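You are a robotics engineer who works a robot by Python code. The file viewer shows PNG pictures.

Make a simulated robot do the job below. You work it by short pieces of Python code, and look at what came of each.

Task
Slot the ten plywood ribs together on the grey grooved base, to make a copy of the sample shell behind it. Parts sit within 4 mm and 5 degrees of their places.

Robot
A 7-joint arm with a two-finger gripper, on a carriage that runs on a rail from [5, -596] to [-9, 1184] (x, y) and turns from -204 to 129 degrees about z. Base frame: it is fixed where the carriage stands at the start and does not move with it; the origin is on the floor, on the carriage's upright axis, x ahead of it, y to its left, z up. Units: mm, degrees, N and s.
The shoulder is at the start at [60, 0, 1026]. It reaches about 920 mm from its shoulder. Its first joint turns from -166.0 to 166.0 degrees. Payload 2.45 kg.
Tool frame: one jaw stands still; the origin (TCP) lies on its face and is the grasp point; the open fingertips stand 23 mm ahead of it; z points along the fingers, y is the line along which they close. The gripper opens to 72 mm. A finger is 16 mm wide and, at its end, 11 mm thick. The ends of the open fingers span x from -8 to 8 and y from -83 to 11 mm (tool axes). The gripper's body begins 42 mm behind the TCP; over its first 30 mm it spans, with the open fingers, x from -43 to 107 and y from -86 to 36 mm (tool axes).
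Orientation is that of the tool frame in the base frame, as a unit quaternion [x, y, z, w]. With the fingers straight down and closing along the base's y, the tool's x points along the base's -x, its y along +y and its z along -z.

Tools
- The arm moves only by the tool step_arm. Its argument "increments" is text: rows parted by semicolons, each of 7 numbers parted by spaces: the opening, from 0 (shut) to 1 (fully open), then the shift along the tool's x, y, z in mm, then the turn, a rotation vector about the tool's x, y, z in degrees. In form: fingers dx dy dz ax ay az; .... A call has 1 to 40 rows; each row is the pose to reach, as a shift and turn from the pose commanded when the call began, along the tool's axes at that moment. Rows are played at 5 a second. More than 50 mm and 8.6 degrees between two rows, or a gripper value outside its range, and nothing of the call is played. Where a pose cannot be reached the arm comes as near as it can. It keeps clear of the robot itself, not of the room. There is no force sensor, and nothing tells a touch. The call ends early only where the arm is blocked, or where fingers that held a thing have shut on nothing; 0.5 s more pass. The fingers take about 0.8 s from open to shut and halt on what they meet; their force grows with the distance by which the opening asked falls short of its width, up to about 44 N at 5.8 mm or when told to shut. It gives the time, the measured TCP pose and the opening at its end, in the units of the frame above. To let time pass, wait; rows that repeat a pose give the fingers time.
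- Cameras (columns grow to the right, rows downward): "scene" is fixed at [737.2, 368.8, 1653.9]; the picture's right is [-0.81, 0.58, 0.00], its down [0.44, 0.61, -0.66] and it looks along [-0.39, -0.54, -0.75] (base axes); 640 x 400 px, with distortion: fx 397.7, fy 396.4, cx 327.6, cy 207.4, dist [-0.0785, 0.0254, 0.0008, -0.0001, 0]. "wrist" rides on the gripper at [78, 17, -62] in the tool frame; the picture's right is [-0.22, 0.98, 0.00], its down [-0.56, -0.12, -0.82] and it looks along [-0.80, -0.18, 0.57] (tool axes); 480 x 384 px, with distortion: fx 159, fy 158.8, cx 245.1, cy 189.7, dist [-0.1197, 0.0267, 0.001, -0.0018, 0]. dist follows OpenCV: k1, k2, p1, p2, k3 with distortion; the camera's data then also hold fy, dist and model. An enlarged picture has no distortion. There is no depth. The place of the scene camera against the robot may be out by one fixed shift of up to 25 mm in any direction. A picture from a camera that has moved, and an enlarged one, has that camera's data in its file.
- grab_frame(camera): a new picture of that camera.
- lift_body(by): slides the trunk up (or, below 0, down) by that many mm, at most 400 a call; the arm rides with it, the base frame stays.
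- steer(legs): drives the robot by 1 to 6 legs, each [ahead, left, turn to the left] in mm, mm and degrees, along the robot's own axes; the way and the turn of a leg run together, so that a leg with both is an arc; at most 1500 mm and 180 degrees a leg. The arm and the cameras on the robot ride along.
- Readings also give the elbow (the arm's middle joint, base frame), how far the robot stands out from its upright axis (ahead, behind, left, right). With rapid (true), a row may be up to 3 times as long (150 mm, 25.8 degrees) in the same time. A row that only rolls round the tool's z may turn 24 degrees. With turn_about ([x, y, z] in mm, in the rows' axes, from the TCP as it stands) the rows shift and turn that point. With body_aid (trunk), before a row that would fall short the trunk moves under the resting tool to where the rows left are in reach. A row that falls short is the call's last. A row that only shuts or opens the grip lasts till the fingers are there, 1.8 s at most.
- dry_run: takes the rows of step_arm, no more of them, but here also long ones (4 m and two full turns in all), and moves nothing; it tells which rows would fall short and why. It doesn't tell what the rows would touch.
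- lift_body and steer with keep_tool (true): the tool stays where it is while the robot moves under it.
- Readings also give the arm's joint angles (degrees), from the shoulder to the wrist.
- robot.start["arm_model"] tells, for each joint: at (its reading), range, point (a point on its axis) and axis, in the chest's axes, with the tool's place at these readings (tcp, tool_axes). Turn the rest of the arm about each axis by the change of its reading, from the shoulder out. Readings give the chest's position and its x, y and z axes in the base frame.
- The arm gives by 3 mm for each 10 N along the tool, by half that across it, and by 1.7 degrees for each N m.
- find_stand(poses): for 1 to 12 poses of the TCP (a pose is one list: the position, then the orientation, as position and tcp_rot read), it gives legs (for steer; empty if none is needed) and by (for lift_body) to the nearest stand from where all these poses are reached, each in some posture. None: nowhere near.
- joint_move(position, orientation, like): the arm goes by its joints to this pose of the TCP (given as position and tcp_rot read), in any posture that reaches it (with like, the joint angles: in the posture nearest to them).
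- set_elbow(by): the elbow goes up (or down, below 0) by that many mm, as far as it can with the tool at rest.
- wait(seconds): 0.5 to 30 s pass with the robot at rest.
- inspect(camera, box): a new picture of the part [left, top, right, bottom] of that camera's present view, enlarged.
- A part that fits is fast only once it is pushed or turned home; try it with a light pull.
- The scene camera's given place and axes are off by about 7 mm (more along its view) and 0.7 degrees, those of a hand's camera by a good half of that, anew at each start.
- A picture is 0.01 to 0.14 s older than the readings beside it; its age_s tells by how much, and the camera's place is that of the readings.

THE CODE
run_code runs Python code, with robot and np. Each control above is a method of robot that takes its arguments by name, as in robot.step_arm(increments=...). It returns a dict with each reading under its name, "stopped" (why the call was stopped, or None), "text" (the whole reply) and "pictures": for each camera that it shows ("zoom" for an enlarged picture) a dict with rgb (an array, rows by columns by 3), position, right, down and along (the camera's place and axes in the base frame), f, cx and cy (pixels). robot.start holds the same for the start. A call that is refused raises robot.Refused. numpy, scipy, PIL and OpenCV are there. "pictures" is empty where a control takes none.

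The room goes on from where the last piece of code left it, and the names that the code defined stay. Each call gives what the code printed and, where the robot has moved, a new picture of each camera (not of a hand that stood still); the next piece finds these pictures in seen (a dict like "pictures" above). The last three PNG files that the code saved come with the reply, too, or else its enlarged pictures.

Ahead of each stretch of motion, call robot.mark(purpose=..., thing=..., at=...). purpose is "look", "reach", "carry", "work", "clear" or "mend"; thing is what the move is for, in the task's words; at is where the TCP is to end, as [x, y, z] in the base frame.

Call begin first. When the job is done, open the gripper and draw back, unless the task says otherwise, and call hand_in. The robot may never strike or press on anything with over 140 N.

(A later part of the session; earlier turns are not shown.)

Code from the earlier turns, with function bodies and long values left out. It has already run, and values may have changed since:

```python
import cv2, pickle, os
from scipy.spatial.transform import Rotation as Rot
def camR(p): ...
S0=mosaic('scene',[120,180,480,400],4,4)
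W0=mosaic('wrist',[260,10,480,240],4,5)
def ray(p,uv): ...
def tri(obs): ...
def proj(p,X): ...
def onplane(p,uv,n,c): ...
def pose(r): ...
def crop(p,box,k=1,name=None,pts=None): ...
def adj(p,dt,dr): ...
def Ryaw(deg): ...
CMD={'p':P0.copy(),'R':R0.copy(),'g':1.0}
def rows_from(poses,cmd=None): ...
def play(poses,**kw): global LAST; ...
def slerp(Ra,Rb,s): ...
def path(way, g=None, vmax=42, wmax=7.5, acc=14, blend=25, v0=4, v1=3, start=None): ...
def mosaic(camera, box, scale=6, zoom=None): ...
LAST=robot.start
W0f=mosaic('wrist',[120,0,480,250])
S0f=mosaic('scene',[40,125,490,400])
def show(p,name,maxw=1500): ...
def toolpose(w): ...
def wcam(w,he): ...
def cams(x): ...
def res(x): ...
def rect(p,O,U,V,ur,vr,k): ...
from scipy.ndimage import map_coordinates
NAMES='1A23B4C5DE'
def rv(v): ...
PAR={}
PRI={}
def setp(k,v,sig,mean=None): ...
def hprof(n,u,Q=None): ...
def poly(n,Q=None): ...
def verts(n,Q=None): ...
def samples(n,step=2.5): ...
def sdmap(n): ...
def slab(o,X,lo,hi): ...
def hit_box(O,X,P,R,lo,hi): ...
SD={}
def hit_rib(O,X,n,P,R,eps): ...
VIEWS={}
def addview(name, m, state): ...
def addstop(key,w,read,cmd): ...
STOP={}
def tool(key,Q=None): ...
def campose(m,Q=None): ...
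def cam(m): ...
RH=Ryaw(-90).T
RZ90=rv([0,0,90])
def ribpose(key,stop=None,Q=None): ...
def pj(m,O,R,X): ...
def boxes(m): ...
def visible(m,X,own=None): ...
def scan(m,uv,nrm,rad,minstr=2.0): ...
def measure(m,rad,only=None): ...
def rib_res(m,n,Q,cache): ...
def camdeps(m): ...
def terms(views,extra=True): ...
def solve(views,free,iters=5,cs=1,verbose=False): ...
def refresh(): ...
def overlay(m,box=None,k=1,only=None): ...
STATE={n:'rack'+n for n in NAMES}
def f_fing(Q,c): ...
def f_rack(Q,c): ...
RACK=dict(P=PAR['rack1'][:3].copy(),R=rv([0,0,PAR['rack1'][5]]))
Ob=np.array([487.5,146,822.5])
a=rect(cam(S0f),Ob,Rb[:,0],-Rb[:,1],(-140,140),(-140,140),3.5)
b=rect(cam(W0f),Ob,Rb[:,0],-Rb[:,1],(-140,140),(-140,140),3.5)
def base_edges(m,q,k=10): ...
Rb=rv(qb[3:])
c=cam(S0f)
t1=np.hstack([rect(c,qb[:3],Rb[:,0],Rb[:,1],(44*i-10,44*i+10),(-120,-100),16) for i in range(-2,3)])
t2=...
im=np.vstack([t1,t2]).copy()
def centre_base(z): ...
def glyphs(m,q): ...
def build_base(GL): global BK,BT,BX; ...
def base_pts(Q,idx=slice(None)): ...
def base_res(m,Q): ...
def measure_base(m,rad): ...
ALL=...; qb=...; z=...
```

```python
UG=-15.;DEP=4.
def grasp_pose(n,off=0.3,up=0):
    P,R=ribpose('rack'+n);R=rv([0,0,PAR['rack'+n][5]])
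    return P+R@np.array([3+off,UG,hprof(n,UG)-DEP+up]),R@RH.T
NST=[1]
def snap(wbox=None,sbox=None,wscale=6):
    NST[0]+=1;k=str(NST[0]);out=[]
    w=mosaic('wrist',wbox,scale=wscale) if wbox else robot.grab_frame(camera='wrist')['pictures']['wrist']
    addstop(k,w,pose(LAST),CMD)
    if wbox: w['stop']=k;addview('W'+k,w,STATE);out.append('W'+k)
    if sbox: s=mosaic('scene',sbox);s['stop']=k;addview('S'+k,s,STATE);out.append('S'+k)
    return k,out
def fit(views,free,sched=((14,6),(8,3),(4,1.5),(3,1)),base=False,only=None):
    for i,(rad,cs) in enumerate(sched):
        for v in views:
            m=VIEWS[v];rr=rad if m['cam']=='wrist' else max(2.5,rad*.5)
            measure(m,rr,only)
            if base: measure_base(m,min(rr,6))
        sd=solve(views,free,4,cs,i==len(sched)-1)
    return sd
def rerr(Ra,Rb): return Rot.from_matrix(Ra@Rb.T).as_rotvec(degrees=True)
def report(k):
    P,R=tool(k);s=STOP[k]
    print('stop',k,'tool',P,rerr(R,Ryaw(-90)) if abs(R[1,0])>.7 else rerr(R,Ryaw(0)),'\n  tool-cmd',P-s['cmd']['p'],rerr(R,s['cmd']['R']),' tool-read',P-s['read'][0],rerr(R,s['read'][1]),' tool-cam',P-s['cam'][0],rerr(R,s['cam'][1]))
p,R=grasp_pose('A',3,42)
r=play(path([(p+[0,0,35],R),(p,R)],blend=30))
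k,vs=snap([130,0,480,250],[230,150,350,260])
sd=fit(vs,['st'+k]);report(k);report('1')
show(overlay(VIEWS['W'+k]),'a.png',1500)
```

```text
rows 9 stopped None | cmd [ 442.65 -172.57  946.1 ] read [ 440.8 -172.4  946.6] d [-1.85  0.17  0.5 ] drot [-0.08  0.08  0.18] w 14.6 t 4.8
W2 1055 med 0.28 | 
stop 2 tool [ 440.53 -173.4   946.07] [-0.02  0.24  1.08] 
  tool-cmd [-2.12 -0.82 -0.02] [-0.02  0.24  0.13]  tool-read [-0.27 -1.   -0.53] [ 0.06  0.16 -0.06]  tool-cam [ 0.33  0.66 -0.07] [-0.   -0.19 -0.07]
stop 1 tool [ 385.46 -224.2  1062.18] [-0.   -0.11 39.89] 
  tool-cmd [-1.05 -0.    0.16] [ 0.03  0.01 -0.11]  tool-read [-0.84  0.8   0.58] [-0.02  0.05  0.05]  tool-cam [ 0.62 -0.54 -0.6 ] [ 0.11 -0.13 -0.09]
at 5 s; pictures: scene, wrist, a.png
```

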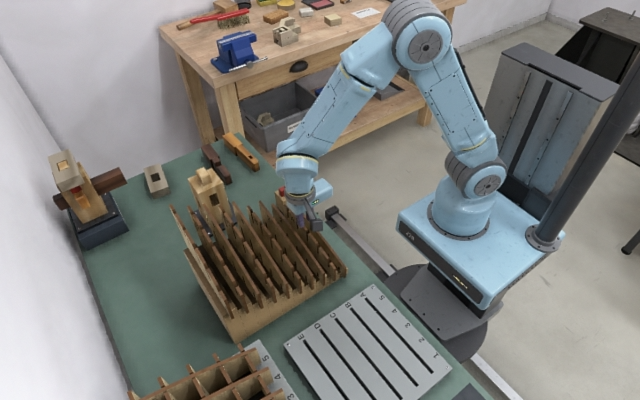

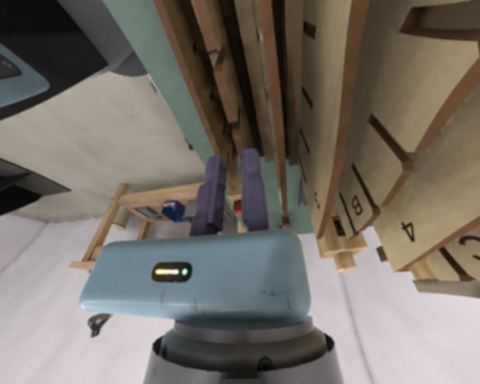

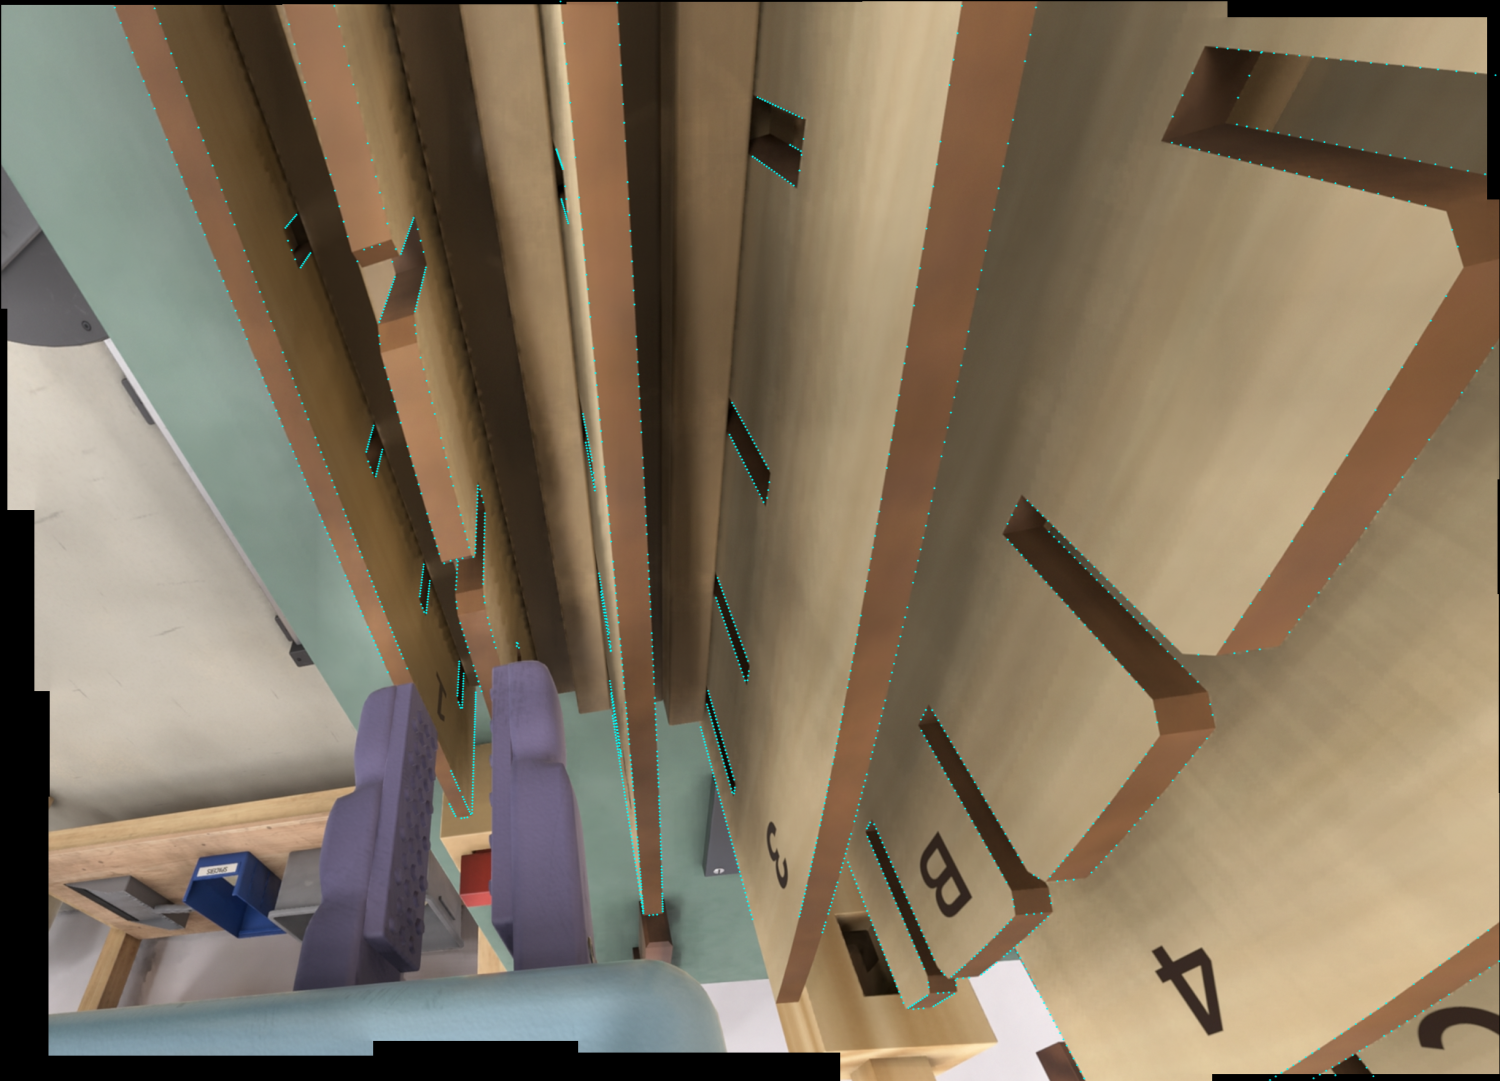

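```python
def allfree():
    ks=['G','scene','he','padz','base','BG']+['st'+k for k in STOP]+['h'+n for n in NAMES]
    for v in VIEWS.values(): ks+=list(v['state'].values())
    return list(dict.fromkeys(ks))
sd=solve(list(VIEWS),allfree(),4,1,True);refresh()
for k in['G','scene','he','padz','base','rackA','rackE']:print(k,PAR[k],sd[k])
for k in STOP: report(k)
AM=robot.start['arm_model']
def fk(q,chest=(0.1,-0.3,1026.8)):
    P=np.array(AM['tcp']);R=np.array(AM['tool_axes']).T
    for j in range(6,-1,-1):
        a=np.array(AM['axis'][j]);Rj=rv(a/np.linalg.norm(a)*(q[j]-AM['at'][j]));o=np.array(AM['point'][j]);P=o+Rj@(P-o);R=Rj@R
    return P+chest,R
for k,s in STOP.items():
    P,R=fk(s['joints']);print(k,s['joints'],tool(k)[0]-P,rerr(tool(k)[1],R))
print(f_fing(PAR,None))
m=VIEWS['W2'];P,R=tool('2');c=crop(cam(m),(430,1000,1030,1650),2);im=c['rgb'].copy()
for y in(0,-14.6,-15):
    q=proj(c,np.array([[8,y,-31],[8,y,23],[-8,y,23],[-8,y,-31]])@R.T+P);cv2.polylines(im,[np.round(q*8).astype(np.int32)],True,(0,255,0),1,cv2.LINE_AA,3)
show(im,'a.png');show(overlay(VIEWS['S2'],k=1.5),'b.png')
```

```text
S0 3783 med 0.12 | W0 2735 med 0.20 | W1 2241 med 0.18 | W2 1055 med 0.22 | S2 1226 med 0.13 | 
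G [220.    43.99   6.01   6.57   2.43   3.68   7.6   -0.07   2.5    3.5 ] [0.01 0.01 0.01 0.02 0.04 0.14 0.15 0.19 1.   1.  ]
scene [ 2.01 -2.73  8.04 -0.87  0.    0.48] [1.66 1.19 0.76 0.05 0.02 0.14]
he [ 5.21  1.56 -3.54 -0.44 -0.05  0.18] [0.4  0.5  0.5  0.06 0.06 0.14]
padz [-30.93] [0.69]
base [489.05 143.2  820.83   0.     0.     0.92] [1.11 0.56 0.58 0.02 0.02 0.14]
rackA [ 436.49 -157.49  821.38   -0.      0.      0.95] [0.54 0.51 0.59 0.02 0.03 0.14]
rackE [ 692.19 -153.02  925.64    0.     -0.01    0.94] [0.55 0.88 0.66 0.02 0.03 0.14]
stop 0 tool [ 276.95 -349.17 1217.16] [-0.04 -0.03  0.04] 
  tool-cmd [-0.35 -0.47 -0.74] [-0.04 -0.03  0.04]  tool-read [0.85 0.33 1.06] [-0.04 -0.14  0.04]  tool-cam [-0.35 -0.47 -0.74] [-0.04 -0.03  0.04]
stop 1 tool [ 385.45 -224.15 1062.23] [-0.02 -0.11 39.91] 
  tool-cmd [-1.07  0.05  0.21] [ 0.02  0.01 -0.09]  tool-read [-0.85  0.85  0.63] [-0.03  0.05  0.07]  tool-cam [ 0.61 -0.48 -0.55] [ 0.1  -0.13 -0.08]
stop 2 tool [ 440.5  -173.34  946.14] [-0.02  0.23  1.1 ] 
  tool-cmd [-2.15 -0.77  0.05] [-0.02  0.23  0.15]  tool-read [-0.3  -0.94 -0.46] [ 0.06  0.15 -0.03]  tool-cam [ 0.29  0.71 -0.  ] [-0.01 -0.19 -0.05]
0 [56.5, 6.7, -1.9, 94.7, -28.0, 94.0, -86.6] [ 0.41  0.09 -0.17] [-0.02 -0.04  0.08]
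1 [36.4, 11.5, 2.1, 117.3, -16.5, 59.7, 0.1] [-0.32  0.38  0.12] [0.07 0.04 0.06]
2 [21.4, 25.5, -3.7, 121.0, -7.5, 39.1, 51.9] [-1.66  0.45 -0.11] [ 0.08  0.06 -0.04]
[-0.22 -0.23  0.27  0.26 -0.01  0.33 -0.02 -0.36  0.27  0.34  0.07  0.1   0.9  -0.69  0.1  -0.39 -0.43  0.36]
at 5 s; pictures: a.png, b.png
```

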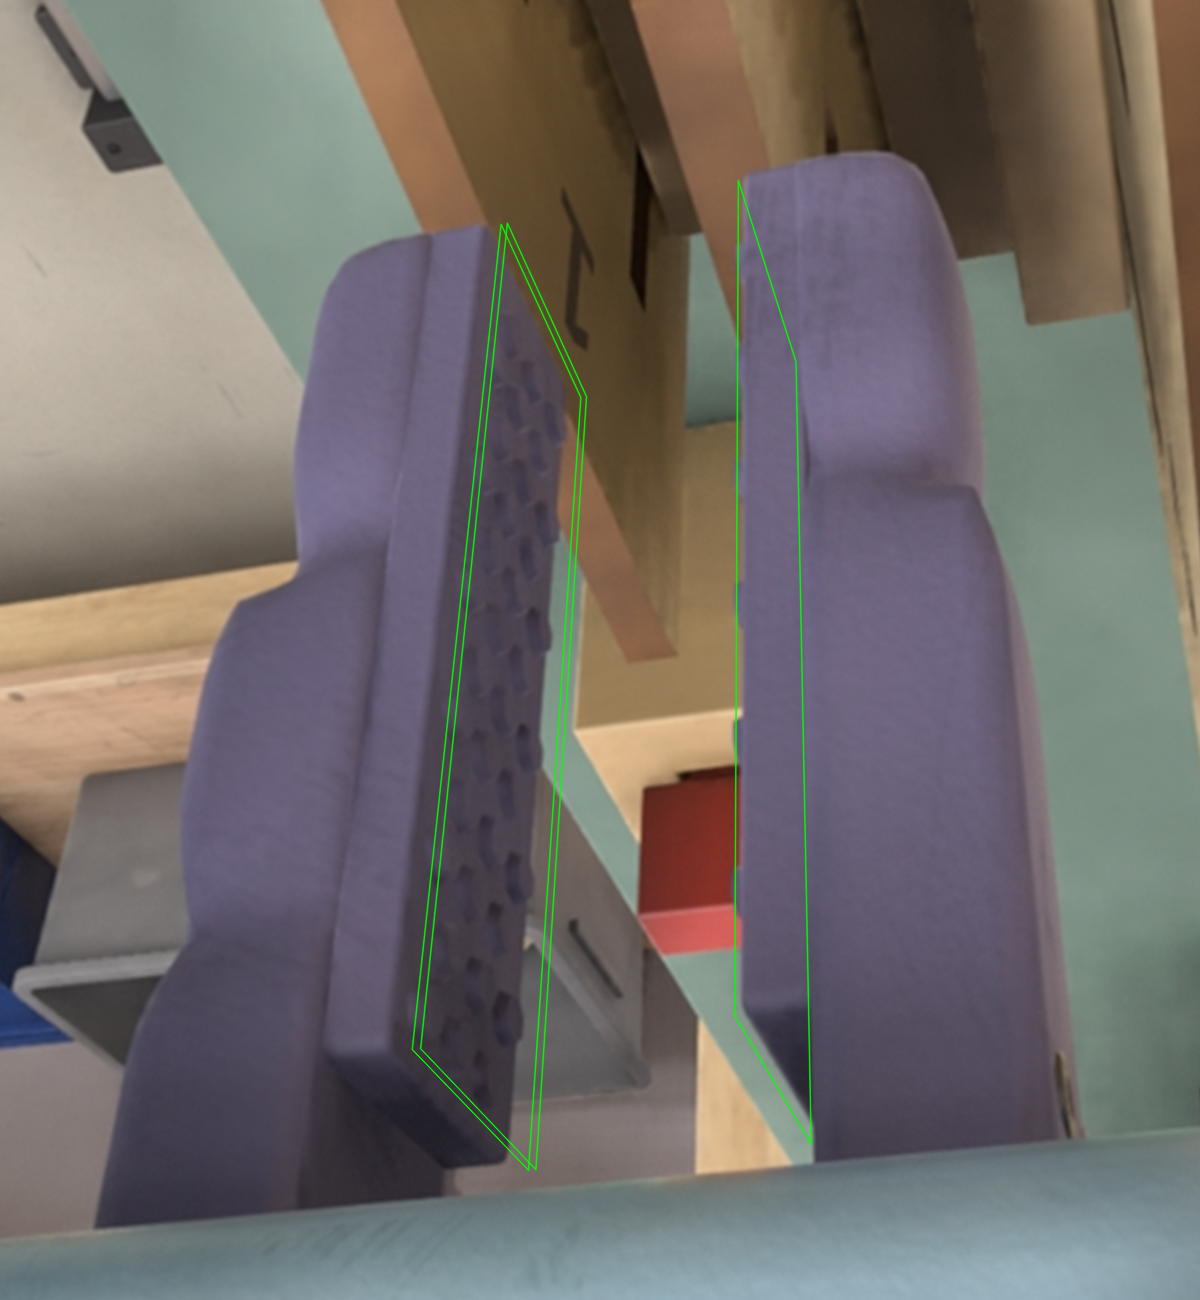

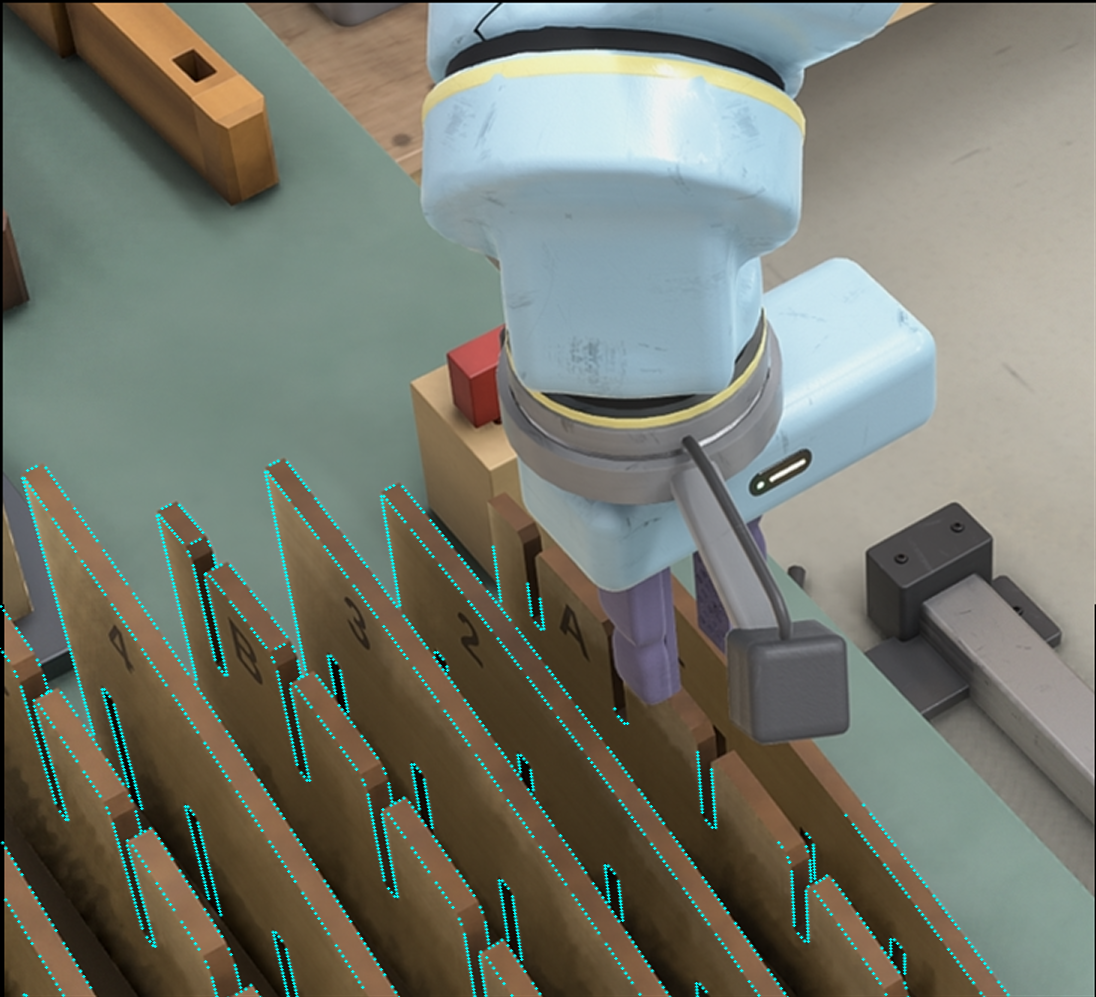

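```python
ERR=[np.zeros(3),np.zeros(3)]
def seterr(k):
    P,R=tool(k);s=STOP[k];ERR[0]=P-s['cmd']['p'];ERR[1]=rerr(R,s['cmd']['R'])
def cor(pr,e=None):
    e=e or ERR; return pr[0]-e[0],rv(-e[1])@pr[1]
def rel(k,key):
    P,R=tool(k);Pr,Rr=ribpose(key);print('TCP in rib frame',Rr.T@(P-Pr),'rot',Rr.T@rerr(R@RH,Rr))
seterr('2')
r=play(path([cor(grasp_pose('A',2.5,28)),cor(grasp_pose('A',2.0,10)),cor(grasp_pose('A',0.4,0))],blend=8,acc=6,vmax=20))
k,vs=snap([150,0,400,240])
sd=fit(vs,['st'+k]);report(k);rel(k,'rackA');print(hprof('A',UG)-DEP)
```

```text
rows 5 stopped None | cmd [ 442.29 -171.66  904.21] read [ 440.6 -172.   904. ] d [-1.69 -0.34 -0.21] drot [ 0.06 -0.01 -0.07] w 14.6 t 6.3
W3 536 med 0.22 | 
stop 3 tool [ 440.82 -171.39  904.64] [ 0.13 -0.13  0.72] 
  tool-cmd [-1.47  0.27  0.42] [ 0.1   0.11 -0.08]  tool-read [0.22 0.61 0.64] [ 0.04  0.11 -0.01]  tool-cam [-1.37  1.04  0.03] [ 0.05 -0.14 -0.01]
TCP in rib frame [  4.1  -13.98  83.26] rot [ 0.13 -0.13 -0.23]
82.87854862123426
at 6 s; pictures: scene, wrist, 200_zoom.png, 201_zoom.png, 202_zoom.png
```

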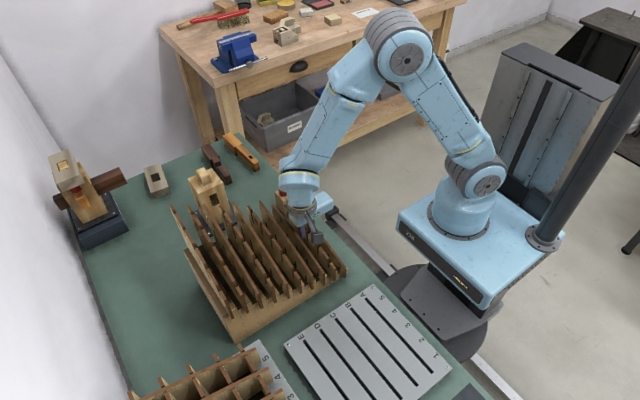

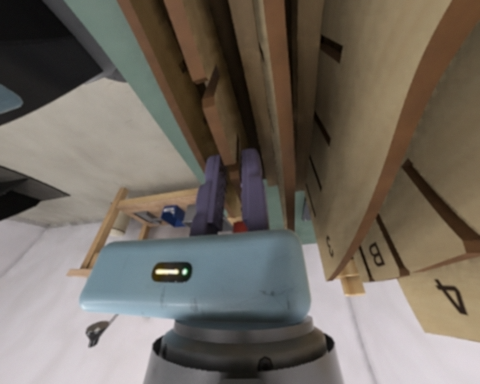

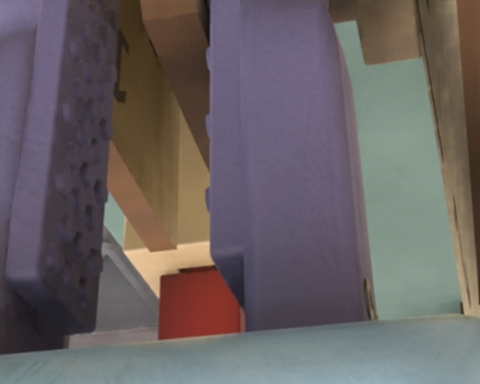

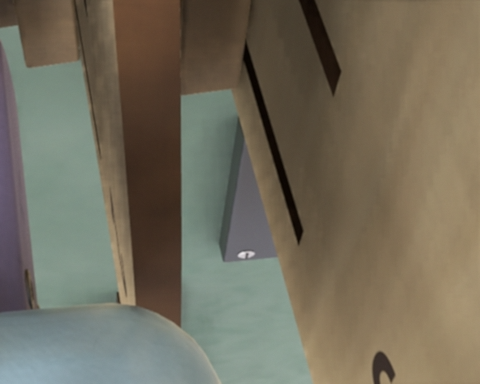

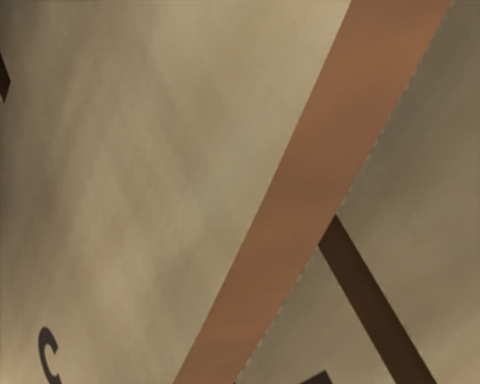

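```python
X,e=tri([(cam(S0),(876,977)),(cam(W0),(727,1097))]);print(X,e)
Rb=rv(PAR['base'][3:]);Cs=X+Rb@[129.5,129.5,0];print(Cs)
def slotpos(n,depth=14):
    return np.array([44*('ABCDE'.index(n)-2),0,-depth]) if n.isalpha() else np.array([0,44*(3-int(n)),16-depth])
for n in NAMES: setp('set'+n+'s',np.r_[Cs+Rb@slotpos(n),0,0,PAR['base'][5]],[3,3,3,.05,.05,.1])
for nm,src in(('Ss',S0f),('Ws',W0f)):
    m={k:v for k,v in src.items() if k not in('meas','bmeas')};addview(nm,m,{n:'set'+n+'s' for n in NAMES})
sd=fit(['Ss','Ws'],['set'+n+'s' for n in NAMES],((5,3),(4,2),(3,1)))
for n in 'ABCDE12345': print(n,Rb.T@(PAR['set'+n+'s'][:3]-Cs),sd['set'+n+'s'][:3])
a=overlay(VIEWS['Ws'],(1540,1050,2240,1580),1.5);b=overlay(VIEWS['Ss'],(560,1280,1660,1735),1050/1100)
show(np.vstack([a,b[:,:1050]]),'a.png')
SAMPLE={k:VIEWS.pop(k) for k in('Ss','Ws')}
def boxpts(lo,hi,st=6):
    g=np.array(np.meshgrid(*[np.linspace(a,b,max(2,int((b-a)/st)+1)) for a,b in zip(lo,hi)])).reshape(3,-1).T
    return g[((g==lo)|(g==hi)).any(1)]
def dbox(X,P,R,lo,hi):
    q=(X-P)@R;d=np.maximum(np.array(lo)-q,q-np.array(hi));return np.linalg.norm(d.clip(0),axis=1)+np.minimum(d.max(1),0)
def drib(X,n,P,R):
    q=(X-P)@R;yc=q[:,1].clip(-119,119);zc=q[:,2].clip(-9,159)
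    s=-map_coordinates(SD[n],[(zc+10)*8,(yc+120)*8],order=1,mode='nearest')+np.hypot(q[:,1]-yc,q[:,2]-zc)*.9;w=np.abs(q[:,0])-3
    return np.hypot(s.clip(0),w.clip(0))+np.minimum(np.maximum(s,w),0)
def clearance(poses,held=None,hq=None,w=15,skip=(),sub=4):
    parts={'fing':np.vstack([boxpts((-8,0,-42),(8,15,23),4),boxpts((-8,-w-15,-42),(8,-w,23),4)]),
           'body':np.vstack([boxpts((-21,-86,-80),(21,36,-42)),boxpts((-43,-25,-80),(0,25,-42)),boxpts((62,0,-90),(107,36,-48)),boxpts((-48,-48,-230),(48,48,-80),10)])}
    if held:
        V=verts(held);I,J,t=samples(held,4);X=np.vstack([V,V[I]+(V[J]-V[I])*t[:,None]]);q=PAR['hand'+held] if hq is None else hq
        parts['rib']=(X@rv(q[3:]).T+q[:3])@RH.T
    B=[('rack',RACK['P'],RACK['R'],(32*i-16,-100,-15),(32*i+16,100,13*i+15)) for i in range(10)]
    B+=[('base',PAR['base'][:3],Rb,(-130,-130,-30),(130,130,0)),('plinth',Cs,Rb,(-132,-132,-90),(132,132,0))]
    obs=[(n,n)+ribpose(k) for n,k in STATE.items() if n!=held and n not in skip]+[('smp'+n,n)+ribpose('set'+n+'s') for n in NAMES]
    prev=(CMD['p'],CMD['R']);lines=[]
    for p,R,g in poses:
        best={}
        for s in np.arange(1,sub+1)/sub:
            pp=prev[0]+(p-prev[0])*s+ERR[0];RR=slerp(prev[1],R,s)
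            for pn,L in parts.items():
                X=L@RR.T+pp;c=[(dbox(X,*b[1:]).min(),b[0]) for b in B]+[(drib(X,*o[1:]).min(),o[0]) for o in obs]
                best[pn]=min(best.get(pn,(1e9,'')),min(c))
        prev=(p,R);lines.append('%s '%np.round(p).astype(int)+' '.join('%s %.0f(%s)'%(k,*v) for k,v in best.items()))
    print('\n'.join(lines))
def in_hand(n,k):
    P,R=tool(k);Pr,Rr=ribpose(STATE[n]);RR=R@RH;t=RR.T@(Pr-P);a=Rot.from_matrix(RR.T@Rr).as_rotvec(degrees=True)
    return np.array([HAND0[0],t[1],t[2],a[0],HAND0[1],HAND0[2]])
HAND0=[-3,0,0]
def tool_for(Pr,Rr,hq):
    RR=Rr@rv(hq[3:]).T;return Pr-RR@hq[:3],RR@RH.T
def place_pose(n,up,hq=None,dx=0,dy=0):
    # up: height of the rib's lower edge above the base's top
    hq=PAR['hand'+n] if hq is None else hq;q=PAR['base'];Rb=rv(q[3:]);s=slotpos(n)*[1,1,0]+np.array([dx,dy,up])
    return tool_for(q[:3]+Rb@s,Rb if n.isalpha() else Rb@RZ90,hq)
seterr('3');hq=in_hand('A','3');print(hq)
p0,R0_=CMD['p'].copy(),CMD['R'].copy();pe,Re=cor(place_pose('A',5,hq))
PL=path([(p0+[0,0,58],R0_),(p0+[-4,110,62],R0_),(pe+[0,0,45],Re),(pe,Re)],g=0,blend=[35,60,35],acc=12)
clearance(PL,'A',hq,6)
```

```text
[667.21  16.94 909.  ] [array([-0.03,  0.03, -0.01]), array([ 0.03, -0.03,  0.01])]
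[794.62 148.5  909.  ]
Ss 651 med 0.12 | Ws 1895 med 0.30 | 
A [-88.41  -0.26 -13.08] [0.11 0.12 0.18]
B [-44.34   0.02 -12.06] [0.15 0.13 0.14]
C [ -0.46  -0.   -12.07] [0.17 0.14 0.19]
D [ 43.49  -0.04 -12.05] [0.21 0.15 0.26]
E [ 87.5    0.02 -11.99] [0.23 0.14 0.24]
1 [-0.43 88.09  3.65] [1.59 1.85 1.05]
2 [-0.51 43.85  3.77] [1.58 1.7  1.02]
3 [-0.28  0.09  3.73] [0.11 0.16 0.14]
4 [ -0.25 -43.88   3.79] [0.1  0.11 0.1 ]
5 [ -0.24 -87.84   3.87] [0.1  0.09 0.09]
[ -3.    13.78 -83.28  -0.13   0.     0.  ]
[ 442 -172  913] fing 10(2) body 21(2) rib -13(rack)
[ 442 -171  932] fing 10(2) body 23(3) rib -1(rack)
[ 442 -159  957] fing 10(2) body 36(3) rib 13(rack)
[ 440 -122  964] fing 20(2) body 57(3) rib 25(2)
[438 -83 965] fing 32(2) body 70(3) rib 25(1)
[434 -45 964] fing 43(2) body 80(3) rib 23(1)
[429  -7 963] fing 55(2) body 92(3) rib 22(1)
[422  32 960] fing 84(3) body 105(3) rib 22(1)
[416  70 957] fing 113(3) body 136(3) rib 25(1)
[409 106 953] fing 110(base) body 166(B) rib 46(1)
[406 125 934] fing 91(base) body 156(base) rib 31(base)
[406 128 917] fing 73(base) body 138(base) rib 13(base)
[406 128 909] fing 65(base) body 130(base) rib 5(base)
at 6 s; pictures: a.png
```

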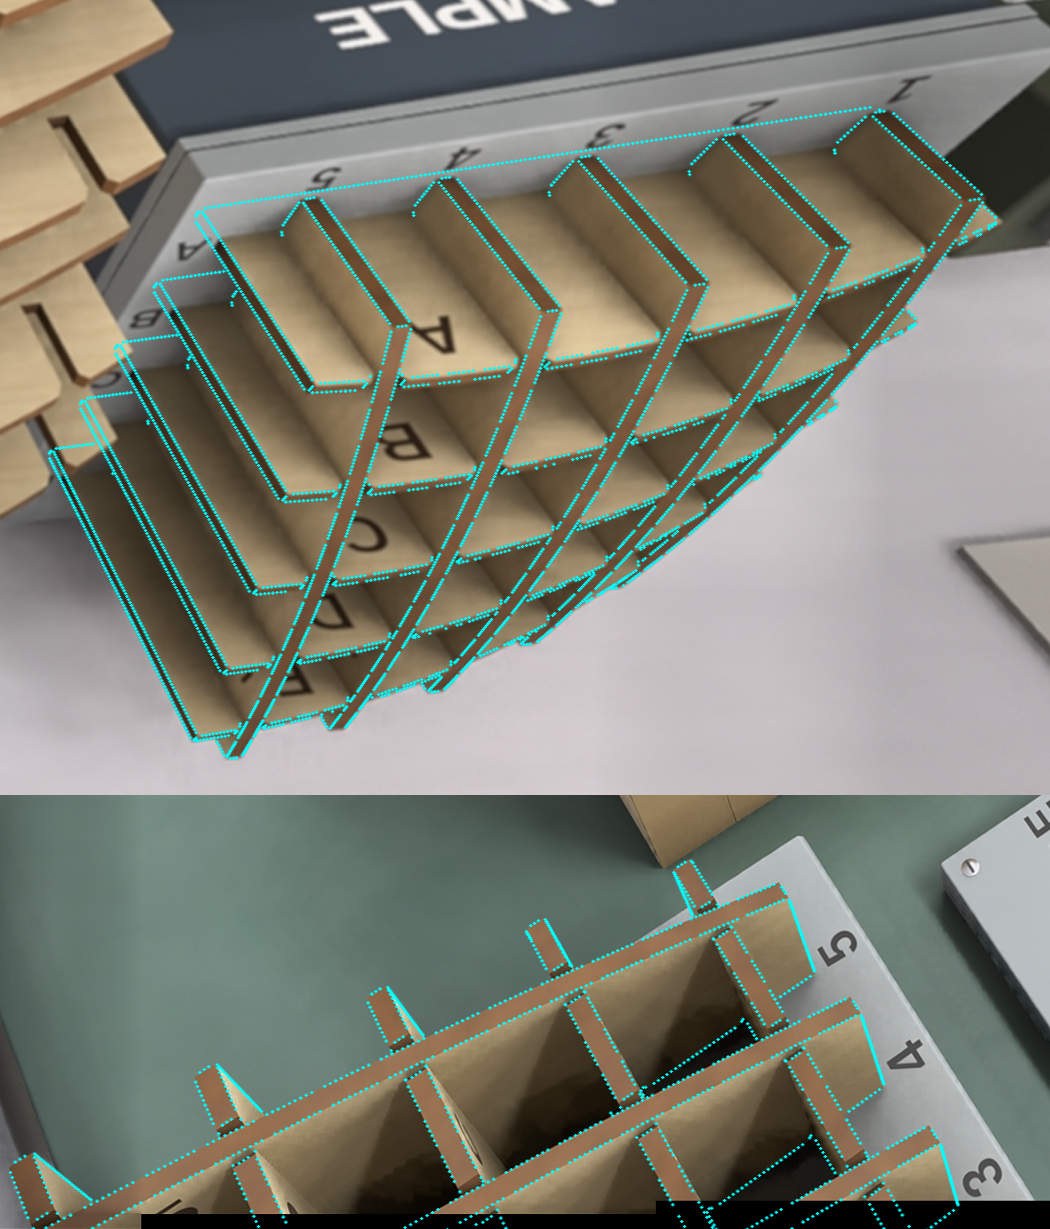

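```python
def slotpos(n,depth=12):
    return np.array([44*('ABCDE'.index(n)-2),0,-depth]) if n.isalpha() else np.array([0,44*(3-int(n)),16-depth])
p0=CMD['p']+[-0.7,0,0];R0_=CMD['R'].copy()
r=play([(p0,R0_,0)])
assert 2<r['gripper_width']<8
setp('handA',hq,[1.5,1.5,1.5,1,1,1]);STATE['A']='handA'
robot.mark(purpose='carry',thing='rib A',at=[float(v) for v in place_pose('A',-12)[0]])
r=play(path([(p0+[0,0,58],R0_),(p0+[-4,110,62],R0_),(pe+[0,0,45],Re),(pe,Re)],g=0,blend=[30,60,35],acc=12))
k,vs=snap([130,0,480,240],[270,200,470,400])
sd=fit(vs,['st'+k,'handA'],base=True);report(k);print(PAR['handA'],sd['handA'])
def overlay2(m,box=None,k=1):
    im=overlay(m,box,k);H,W=m['rgb'].shape[:2];c=crop(m,box or (0,0,W,H),k)
    if 'bmeas' in m:
        for u in pj(c,*campose(m),base_pts(PAR,m['bmeas'][0])): cv2.circle(im,(int(round(u[0]*8)),int(round(u[1]*8))),10,(255,0,0),-1,cv2.LINE_AA,3)
    return im
show(overlay2(VIEWS['W'+k]),'a.png',1500);show(overlay2(VIEWS['S'+k]),'b.png',1300)
```

```text
rows 1 stopped None | cmd [ 441.59 -171.66  904.21] read [ 441.5 -171.5  903. ] d [-0.09  0.16 -1.21] drot [ 0.14  0.07 -0.07] w 6.0 t 7.2
rows 13 stopped None | cmd [405.76 127.61 908.65] read [405.3 129.1 907.8] d [-0.46  1.49 -0.85] drot [-0.11  0.02 -0.02] w 6.0 t 10.2
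W4 526 med 0.57 | S4 142 med 0.34 | 
stop 4 tool [403.79 129.7  907.17] [-0.22 -0.2   0.7 ] 
  tool-cmd [-1.96  2.09 -1.49] [-0.24 -0.1  -0.3 ]  tool-read [-1.51  0.6  -0.63] [-0.14 -0.12 -0.27]  tool-cam [-1.1   0.58 -0.8 ] [-0.16 -0.16 -0.43]
[ -2.74  13.99 -83.62   0.1   -0.09   0.11] [0.04 0.2  0.17 0.15 0.04 0.05]
at 10 s; pictures: scene, wrist, a.png, b.png
```

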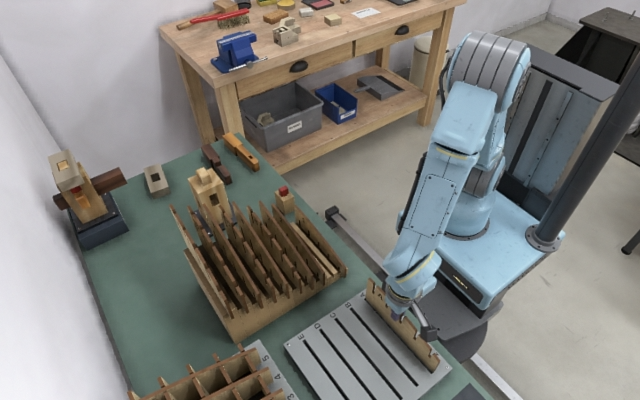

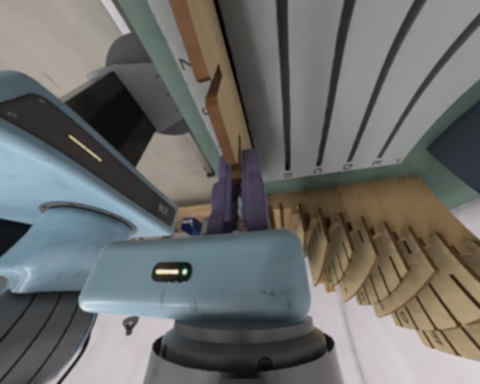

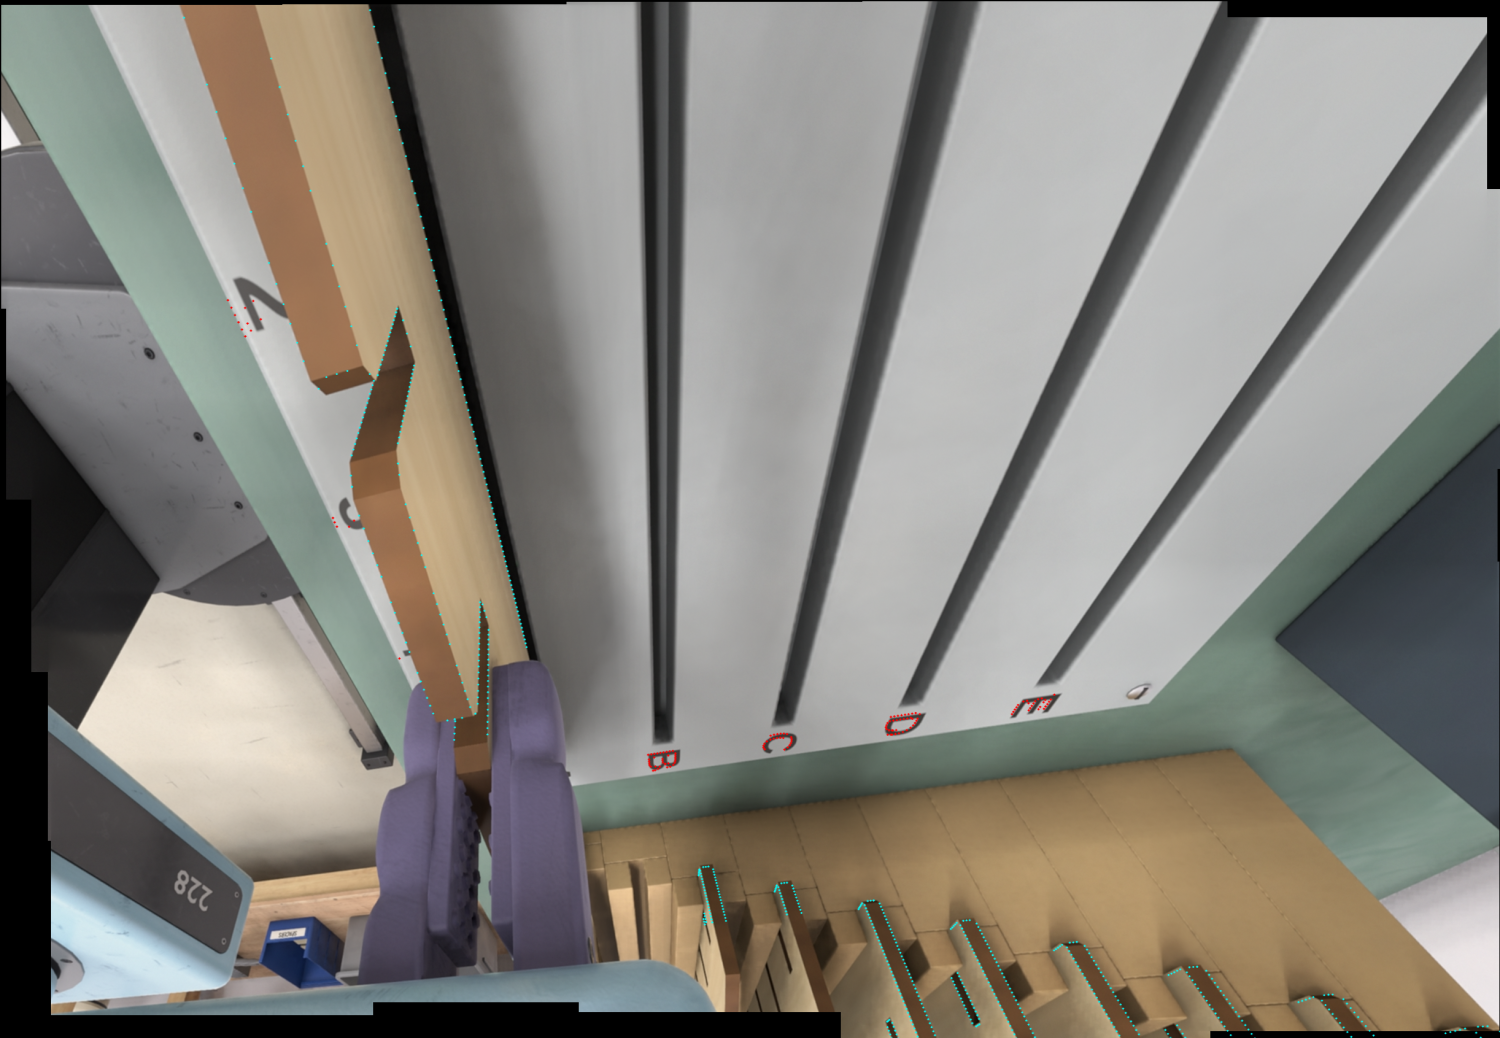

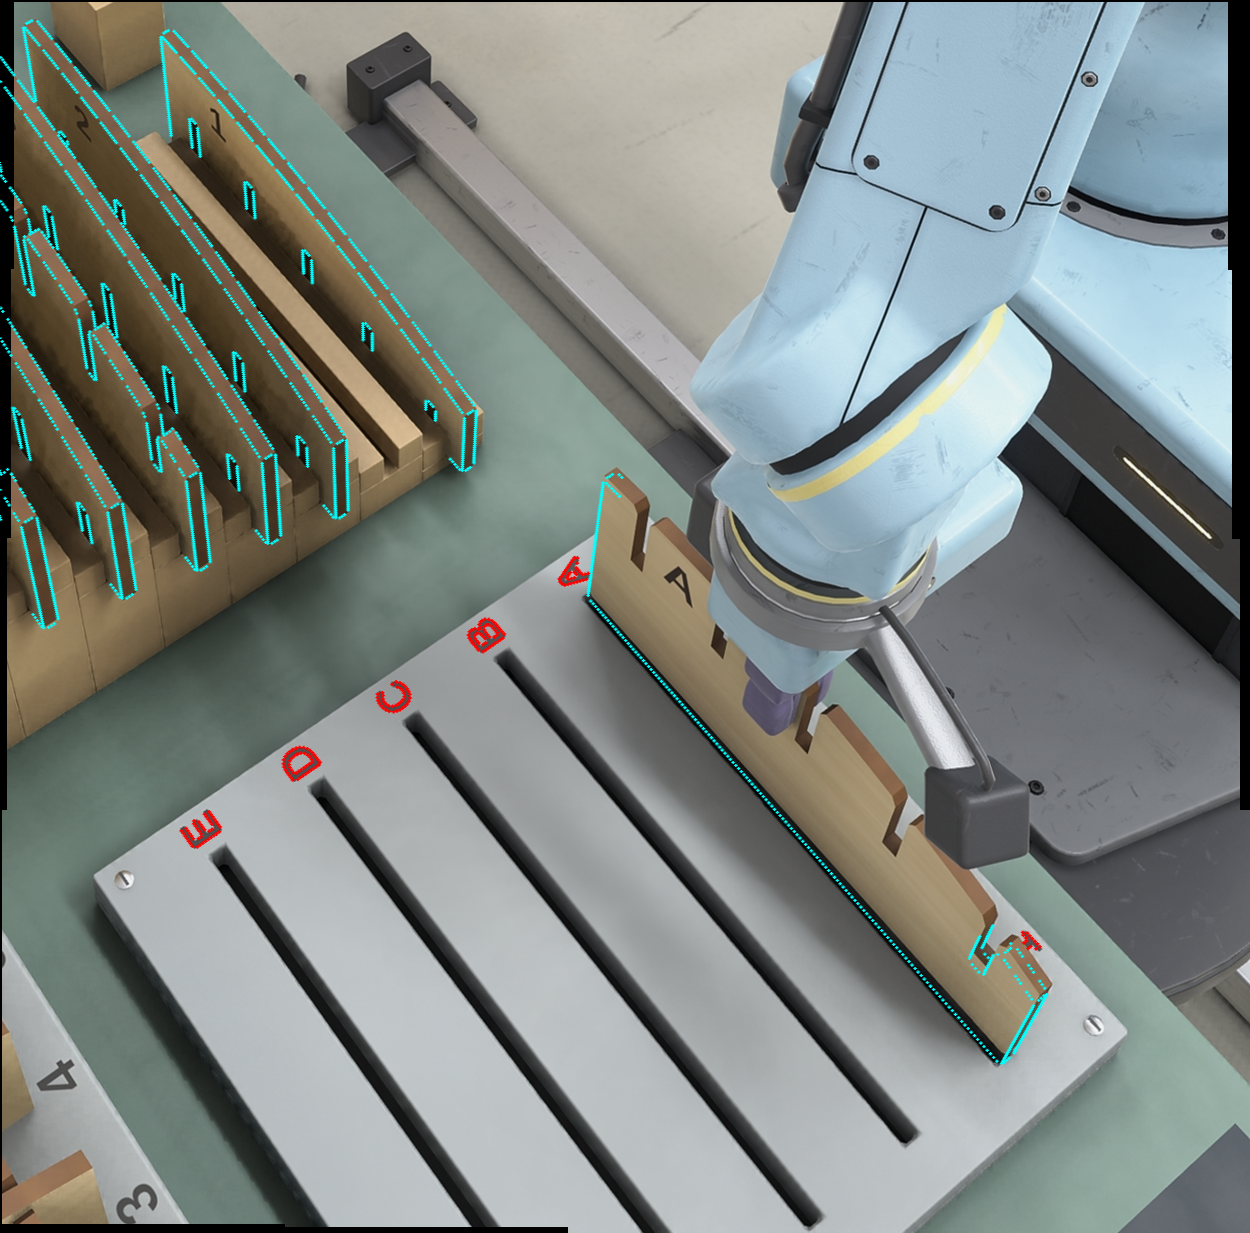

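```python
def boxes(m):
    B=[]
    for i in range(10):
        x=32*i;z=13*i
        B+=[(RACK['P'],RACK['R'],(x-17,-102,-15),(x+17,102,z+15.5))]
    if 'base' in PAR:
        q=PAR['base'];B.append((q[:3],rv(q[3:]),(-130,-132,-30),(130,132,1.0)))
    if m.get('stop'):
        P,R=tool(m['stop']);w=m['width']
        B+=[(P,R,(-9.5,-1.0,-45),(9.5,14,24.5)),(P,R,(-9.5,-w-15,-45),(9.5,-w+(1.0 if w>8 else -.3),24.5)),(P,R,(-19,-87,-80),(19,37,-41))]
        if m['cam']=='scene':
            B+=[(P,R@rv([0,0,a]),(-37,-15,-120),(37,15,-75)) for a in(0,45,90,135)]+[(P,R@rv([0,0,a]),(-48,-20,-230),(48,20,-120)) for a in(0,45,90,135)]
            B+=[(P,R,(-44,-22,-85),(0,22,-41)),(P,R,(30,2,-100),(90,24,-72)),(P,R,(72,1,-92),(108,36,-52))]
    return B
def measure_base(m,rad):
    m.pop('bmeas',None);O,Rc=campose(m);H,W=m['rgb'].shape[:2];X=base_pts(PAR);uv=pj(m,O,Rc,X)
    d=O-X;dist=np.linalg.norm(d,axis=1);gr=BK[:,2,4]==1
    ok=(uv[:,0]>8)&(uv[:,0]<W-8)&(uv[:,1]>8)&(uv[:,1]<H-8)&visible(m,X+d/d[:,2:]*(1.1-gr[:,None]*PAR['BG'][4]))
    if rad>4.5: ok&=gr
    for n,key in m['state'].items():
        if not key.startswith('rack') and n.isalpha(): ok&=~(gr&(np.abs(BX[:,0]-44*('ABCDE'.index(n)-2))<5))
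    idx=np.where(ok)[0]
    if len(idx)<5: return
    tg=pj(m,O,Rc,X[idx]+.1*BT[idx]@rv(PAR['base'][3:]).T)-uv[idx];tg/=np.linalg.norm(tg,axis=1)[:,None];nr=np.c_[tg[:,1],-tg[:,0]]
    dd,ok,_=scan(m,uv[idx],nr,rad,4)
    w=np.where(gr[idx],1/np.sqrt(1+(0.7*m['f']/dist[idx])**2),1.)
    if ok.sum(): m['bmeas']=(idx[ok],(uv[idx]+dd[:,None]*nr)[ok],nr[ok],w[ok])
def fit(views,free,sched=((24,12),(16,8),(10,4),(6,2.5),(4,1.5),(3,1)),base=True,only=None):
    for i,(rad,cs) in enumerate(sched):
        for v in views:
            m=VIEWS[v];rr=rad if m['cam']=='wrist' else max(2.5,rad*.4)
            measure(m,rr,only)
            if base: measure_base(m,rr)
        sd=solve(views,free,4,cs,i==len(sched)-1)
    return sd
PAR['st4'][:]=0;PAR['handA']=PRI['handA'][0].copy()
sd=fit(vs,['st'+k,'handA']);report(k);print(PAR['handA'],sd['handA'])
def where(n,k=None):
    P,R=ribpose(STATE[n],k);q=PAR['base'];Rb=rv(q[3:]);d=Rb.T@(P-q[:3])-slotpos(n);a=Rb.T@rerr(R,Rb if n.isalpha() else Rb@RZ90)
    print('rib',n,'off its place',d,'rot',a);return d,a
where('A',k)
sd=fit(list(VIEWS),allfree(),((4,1.5),(3,1)))
for kk in['G','scene','he','base','BG','rackA','rackE','handA']:print(kk,PAR[kk],sd[kk])
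for kk in STOP: report(kk)
where('A',k)
show(overlay2(VIEWS['W'+k]),'a.png',1500);show(overlay2(VIEWS['S'+k],(480,420,1150,1180),1.6),'b.png',1300)
```

```text
W4 745 med 0.36 | S4 329 med 0.11 | 
stop 4 tool [401.99 128.85 908.  ] [-0.12 -0.09  1.18] 
  tool-cmd [-3.77  1.24 -0.65] [-0.15  0.    0.18]  tool-read [-3.31 -0.25  0.2 ] [-0.04 -0.01  0.2 ]  tool-cam [-2.9  -0.27  0.04] [-0.07 -0.05  0.05]
[ -2.75  13.73 -83.49  -0.11  -0.08   0.15] [0.04 0.14 0.15 0.1  0.03 0.04]
rib A off its place [-1.95  0.58 15.65] rot [-0.24 -0.18  0.41]
S0 4064 med 0.12 | W0 3229 med 0.23 | W1 2289 med 0.18 | W2 1070 med 0.21 | S2 1262 med 0.12 | W3 546 med 0.22 | W4 764 med 0.23 | S4 2024 med 0.11 | 
G [220.    43.99   6.01   6.58   2.43   3.67   7.68   0.04   2.5    3.5 ] [0.01 0.01 0.01 0.01 0.03 0.12 0.11 0.13 1.   1.  ]
scene [ 5.03 -4.4   8.06 -0.88  0.01  0.22] [1.08 0.86 0.63 0.04 0.02 0.1 ]
he [ 4.83  1.79 -3.72 -0.45 -0.02  0.41] [0.34 0.44 0.46 0.04 0.05 0.1 ]
base [491.18 142.6  821.03   0.01   0.     0.65] [0.71 0.44 0.51 0.02 0.02 0.1 ]
BG [ -0.02  -0.     7.44 221.55   0.27] [0.04 0.05 0.1  0.42 0.13]
rackA [ 437.12 -157.99  821.15   -0.      0.      0.71] [0.41 0.42 0.52 0.02 0.03 0.1 ]
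rackE [ 692.89 -154.64  925.38    0.     -0.01    0.69] [0.42 0.61 0.54 0.02 0.03 0.1 ]
handA [ -2.78  13.41 -83.52  -0.15  -0.08  -0.06] [0.38 0.37 0.49 0.12 0.06 0.11]
stop 0 tool [ 276.7  -349.   1217.17] [-0.04 -0.02  0.04] 
  tool-cmd [-0.6  -0.3  -0.73] [-0.04 -0.02  0.04]  tool-read [0.6  0.5  1.07] [-0.04 -0.14  0.04]  tool-cam [-0.6  -0.3  -0.73] [-0.04 -0.02  0.04]
stop 1 tool [ 385.72 -224.18 1062.06] [-0.05 -0.1  39.89] 
  tool-cmd [-0.79  0.02  0.04] [-0.01  0.01 -0.11]  tool-read [-0.58  0.82  0.46] [-0.07  0.05  0.05]  tool-cam [ 0.88 -0.51 -0.72] [ 0.07 -0.13 -0.09]
stop 2 tool [ 441.14 -173.6   945.95] [-0.06  0.25  1.08] 
  tool-cmd [-1.51 -1.03 -0.15] [-0.06  0.25  0.13]  tool-read [ 0.34 -1.2  -0.65] [ 0.02  0.17 -0.05]  tool-cam [ 0.94  0.45 -0.2 ] [-0.04 -0.18 -0.07]
stop 3 tool [ 441.47 -171.66  904.44] [ 0.09 -0.11  0.7 ] 
  tool-cmd [-0.82  0.    0.23] [ 0.07  0.12 -0.1 ]  tool-read [0.87 0.34 0.44] [ 0.01  0.13 -0.03]  tool-cam [-0.72  0.78 -0.16] [ 0.02 -0.13 -0.04]
stop 4 tool [404.11 128.9  908.22] [-0.03 -0.11  1.11] 
  tool-cmd [-1.65  1.29 -0.44] [-0.06 -0.01  0.11]  tool-read [-1.19 -0.2   0.42] [ 0.05 -0.03  0.13]  tool-cam [-0.78 -0.21  0.26] [ 0.02 -0.07 -0.02]
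rib A off its place [-1.95  0.63 15.65] rot [-0.19 -0.2   0.39]
at 10 s; pictures: a.png, b.png
```

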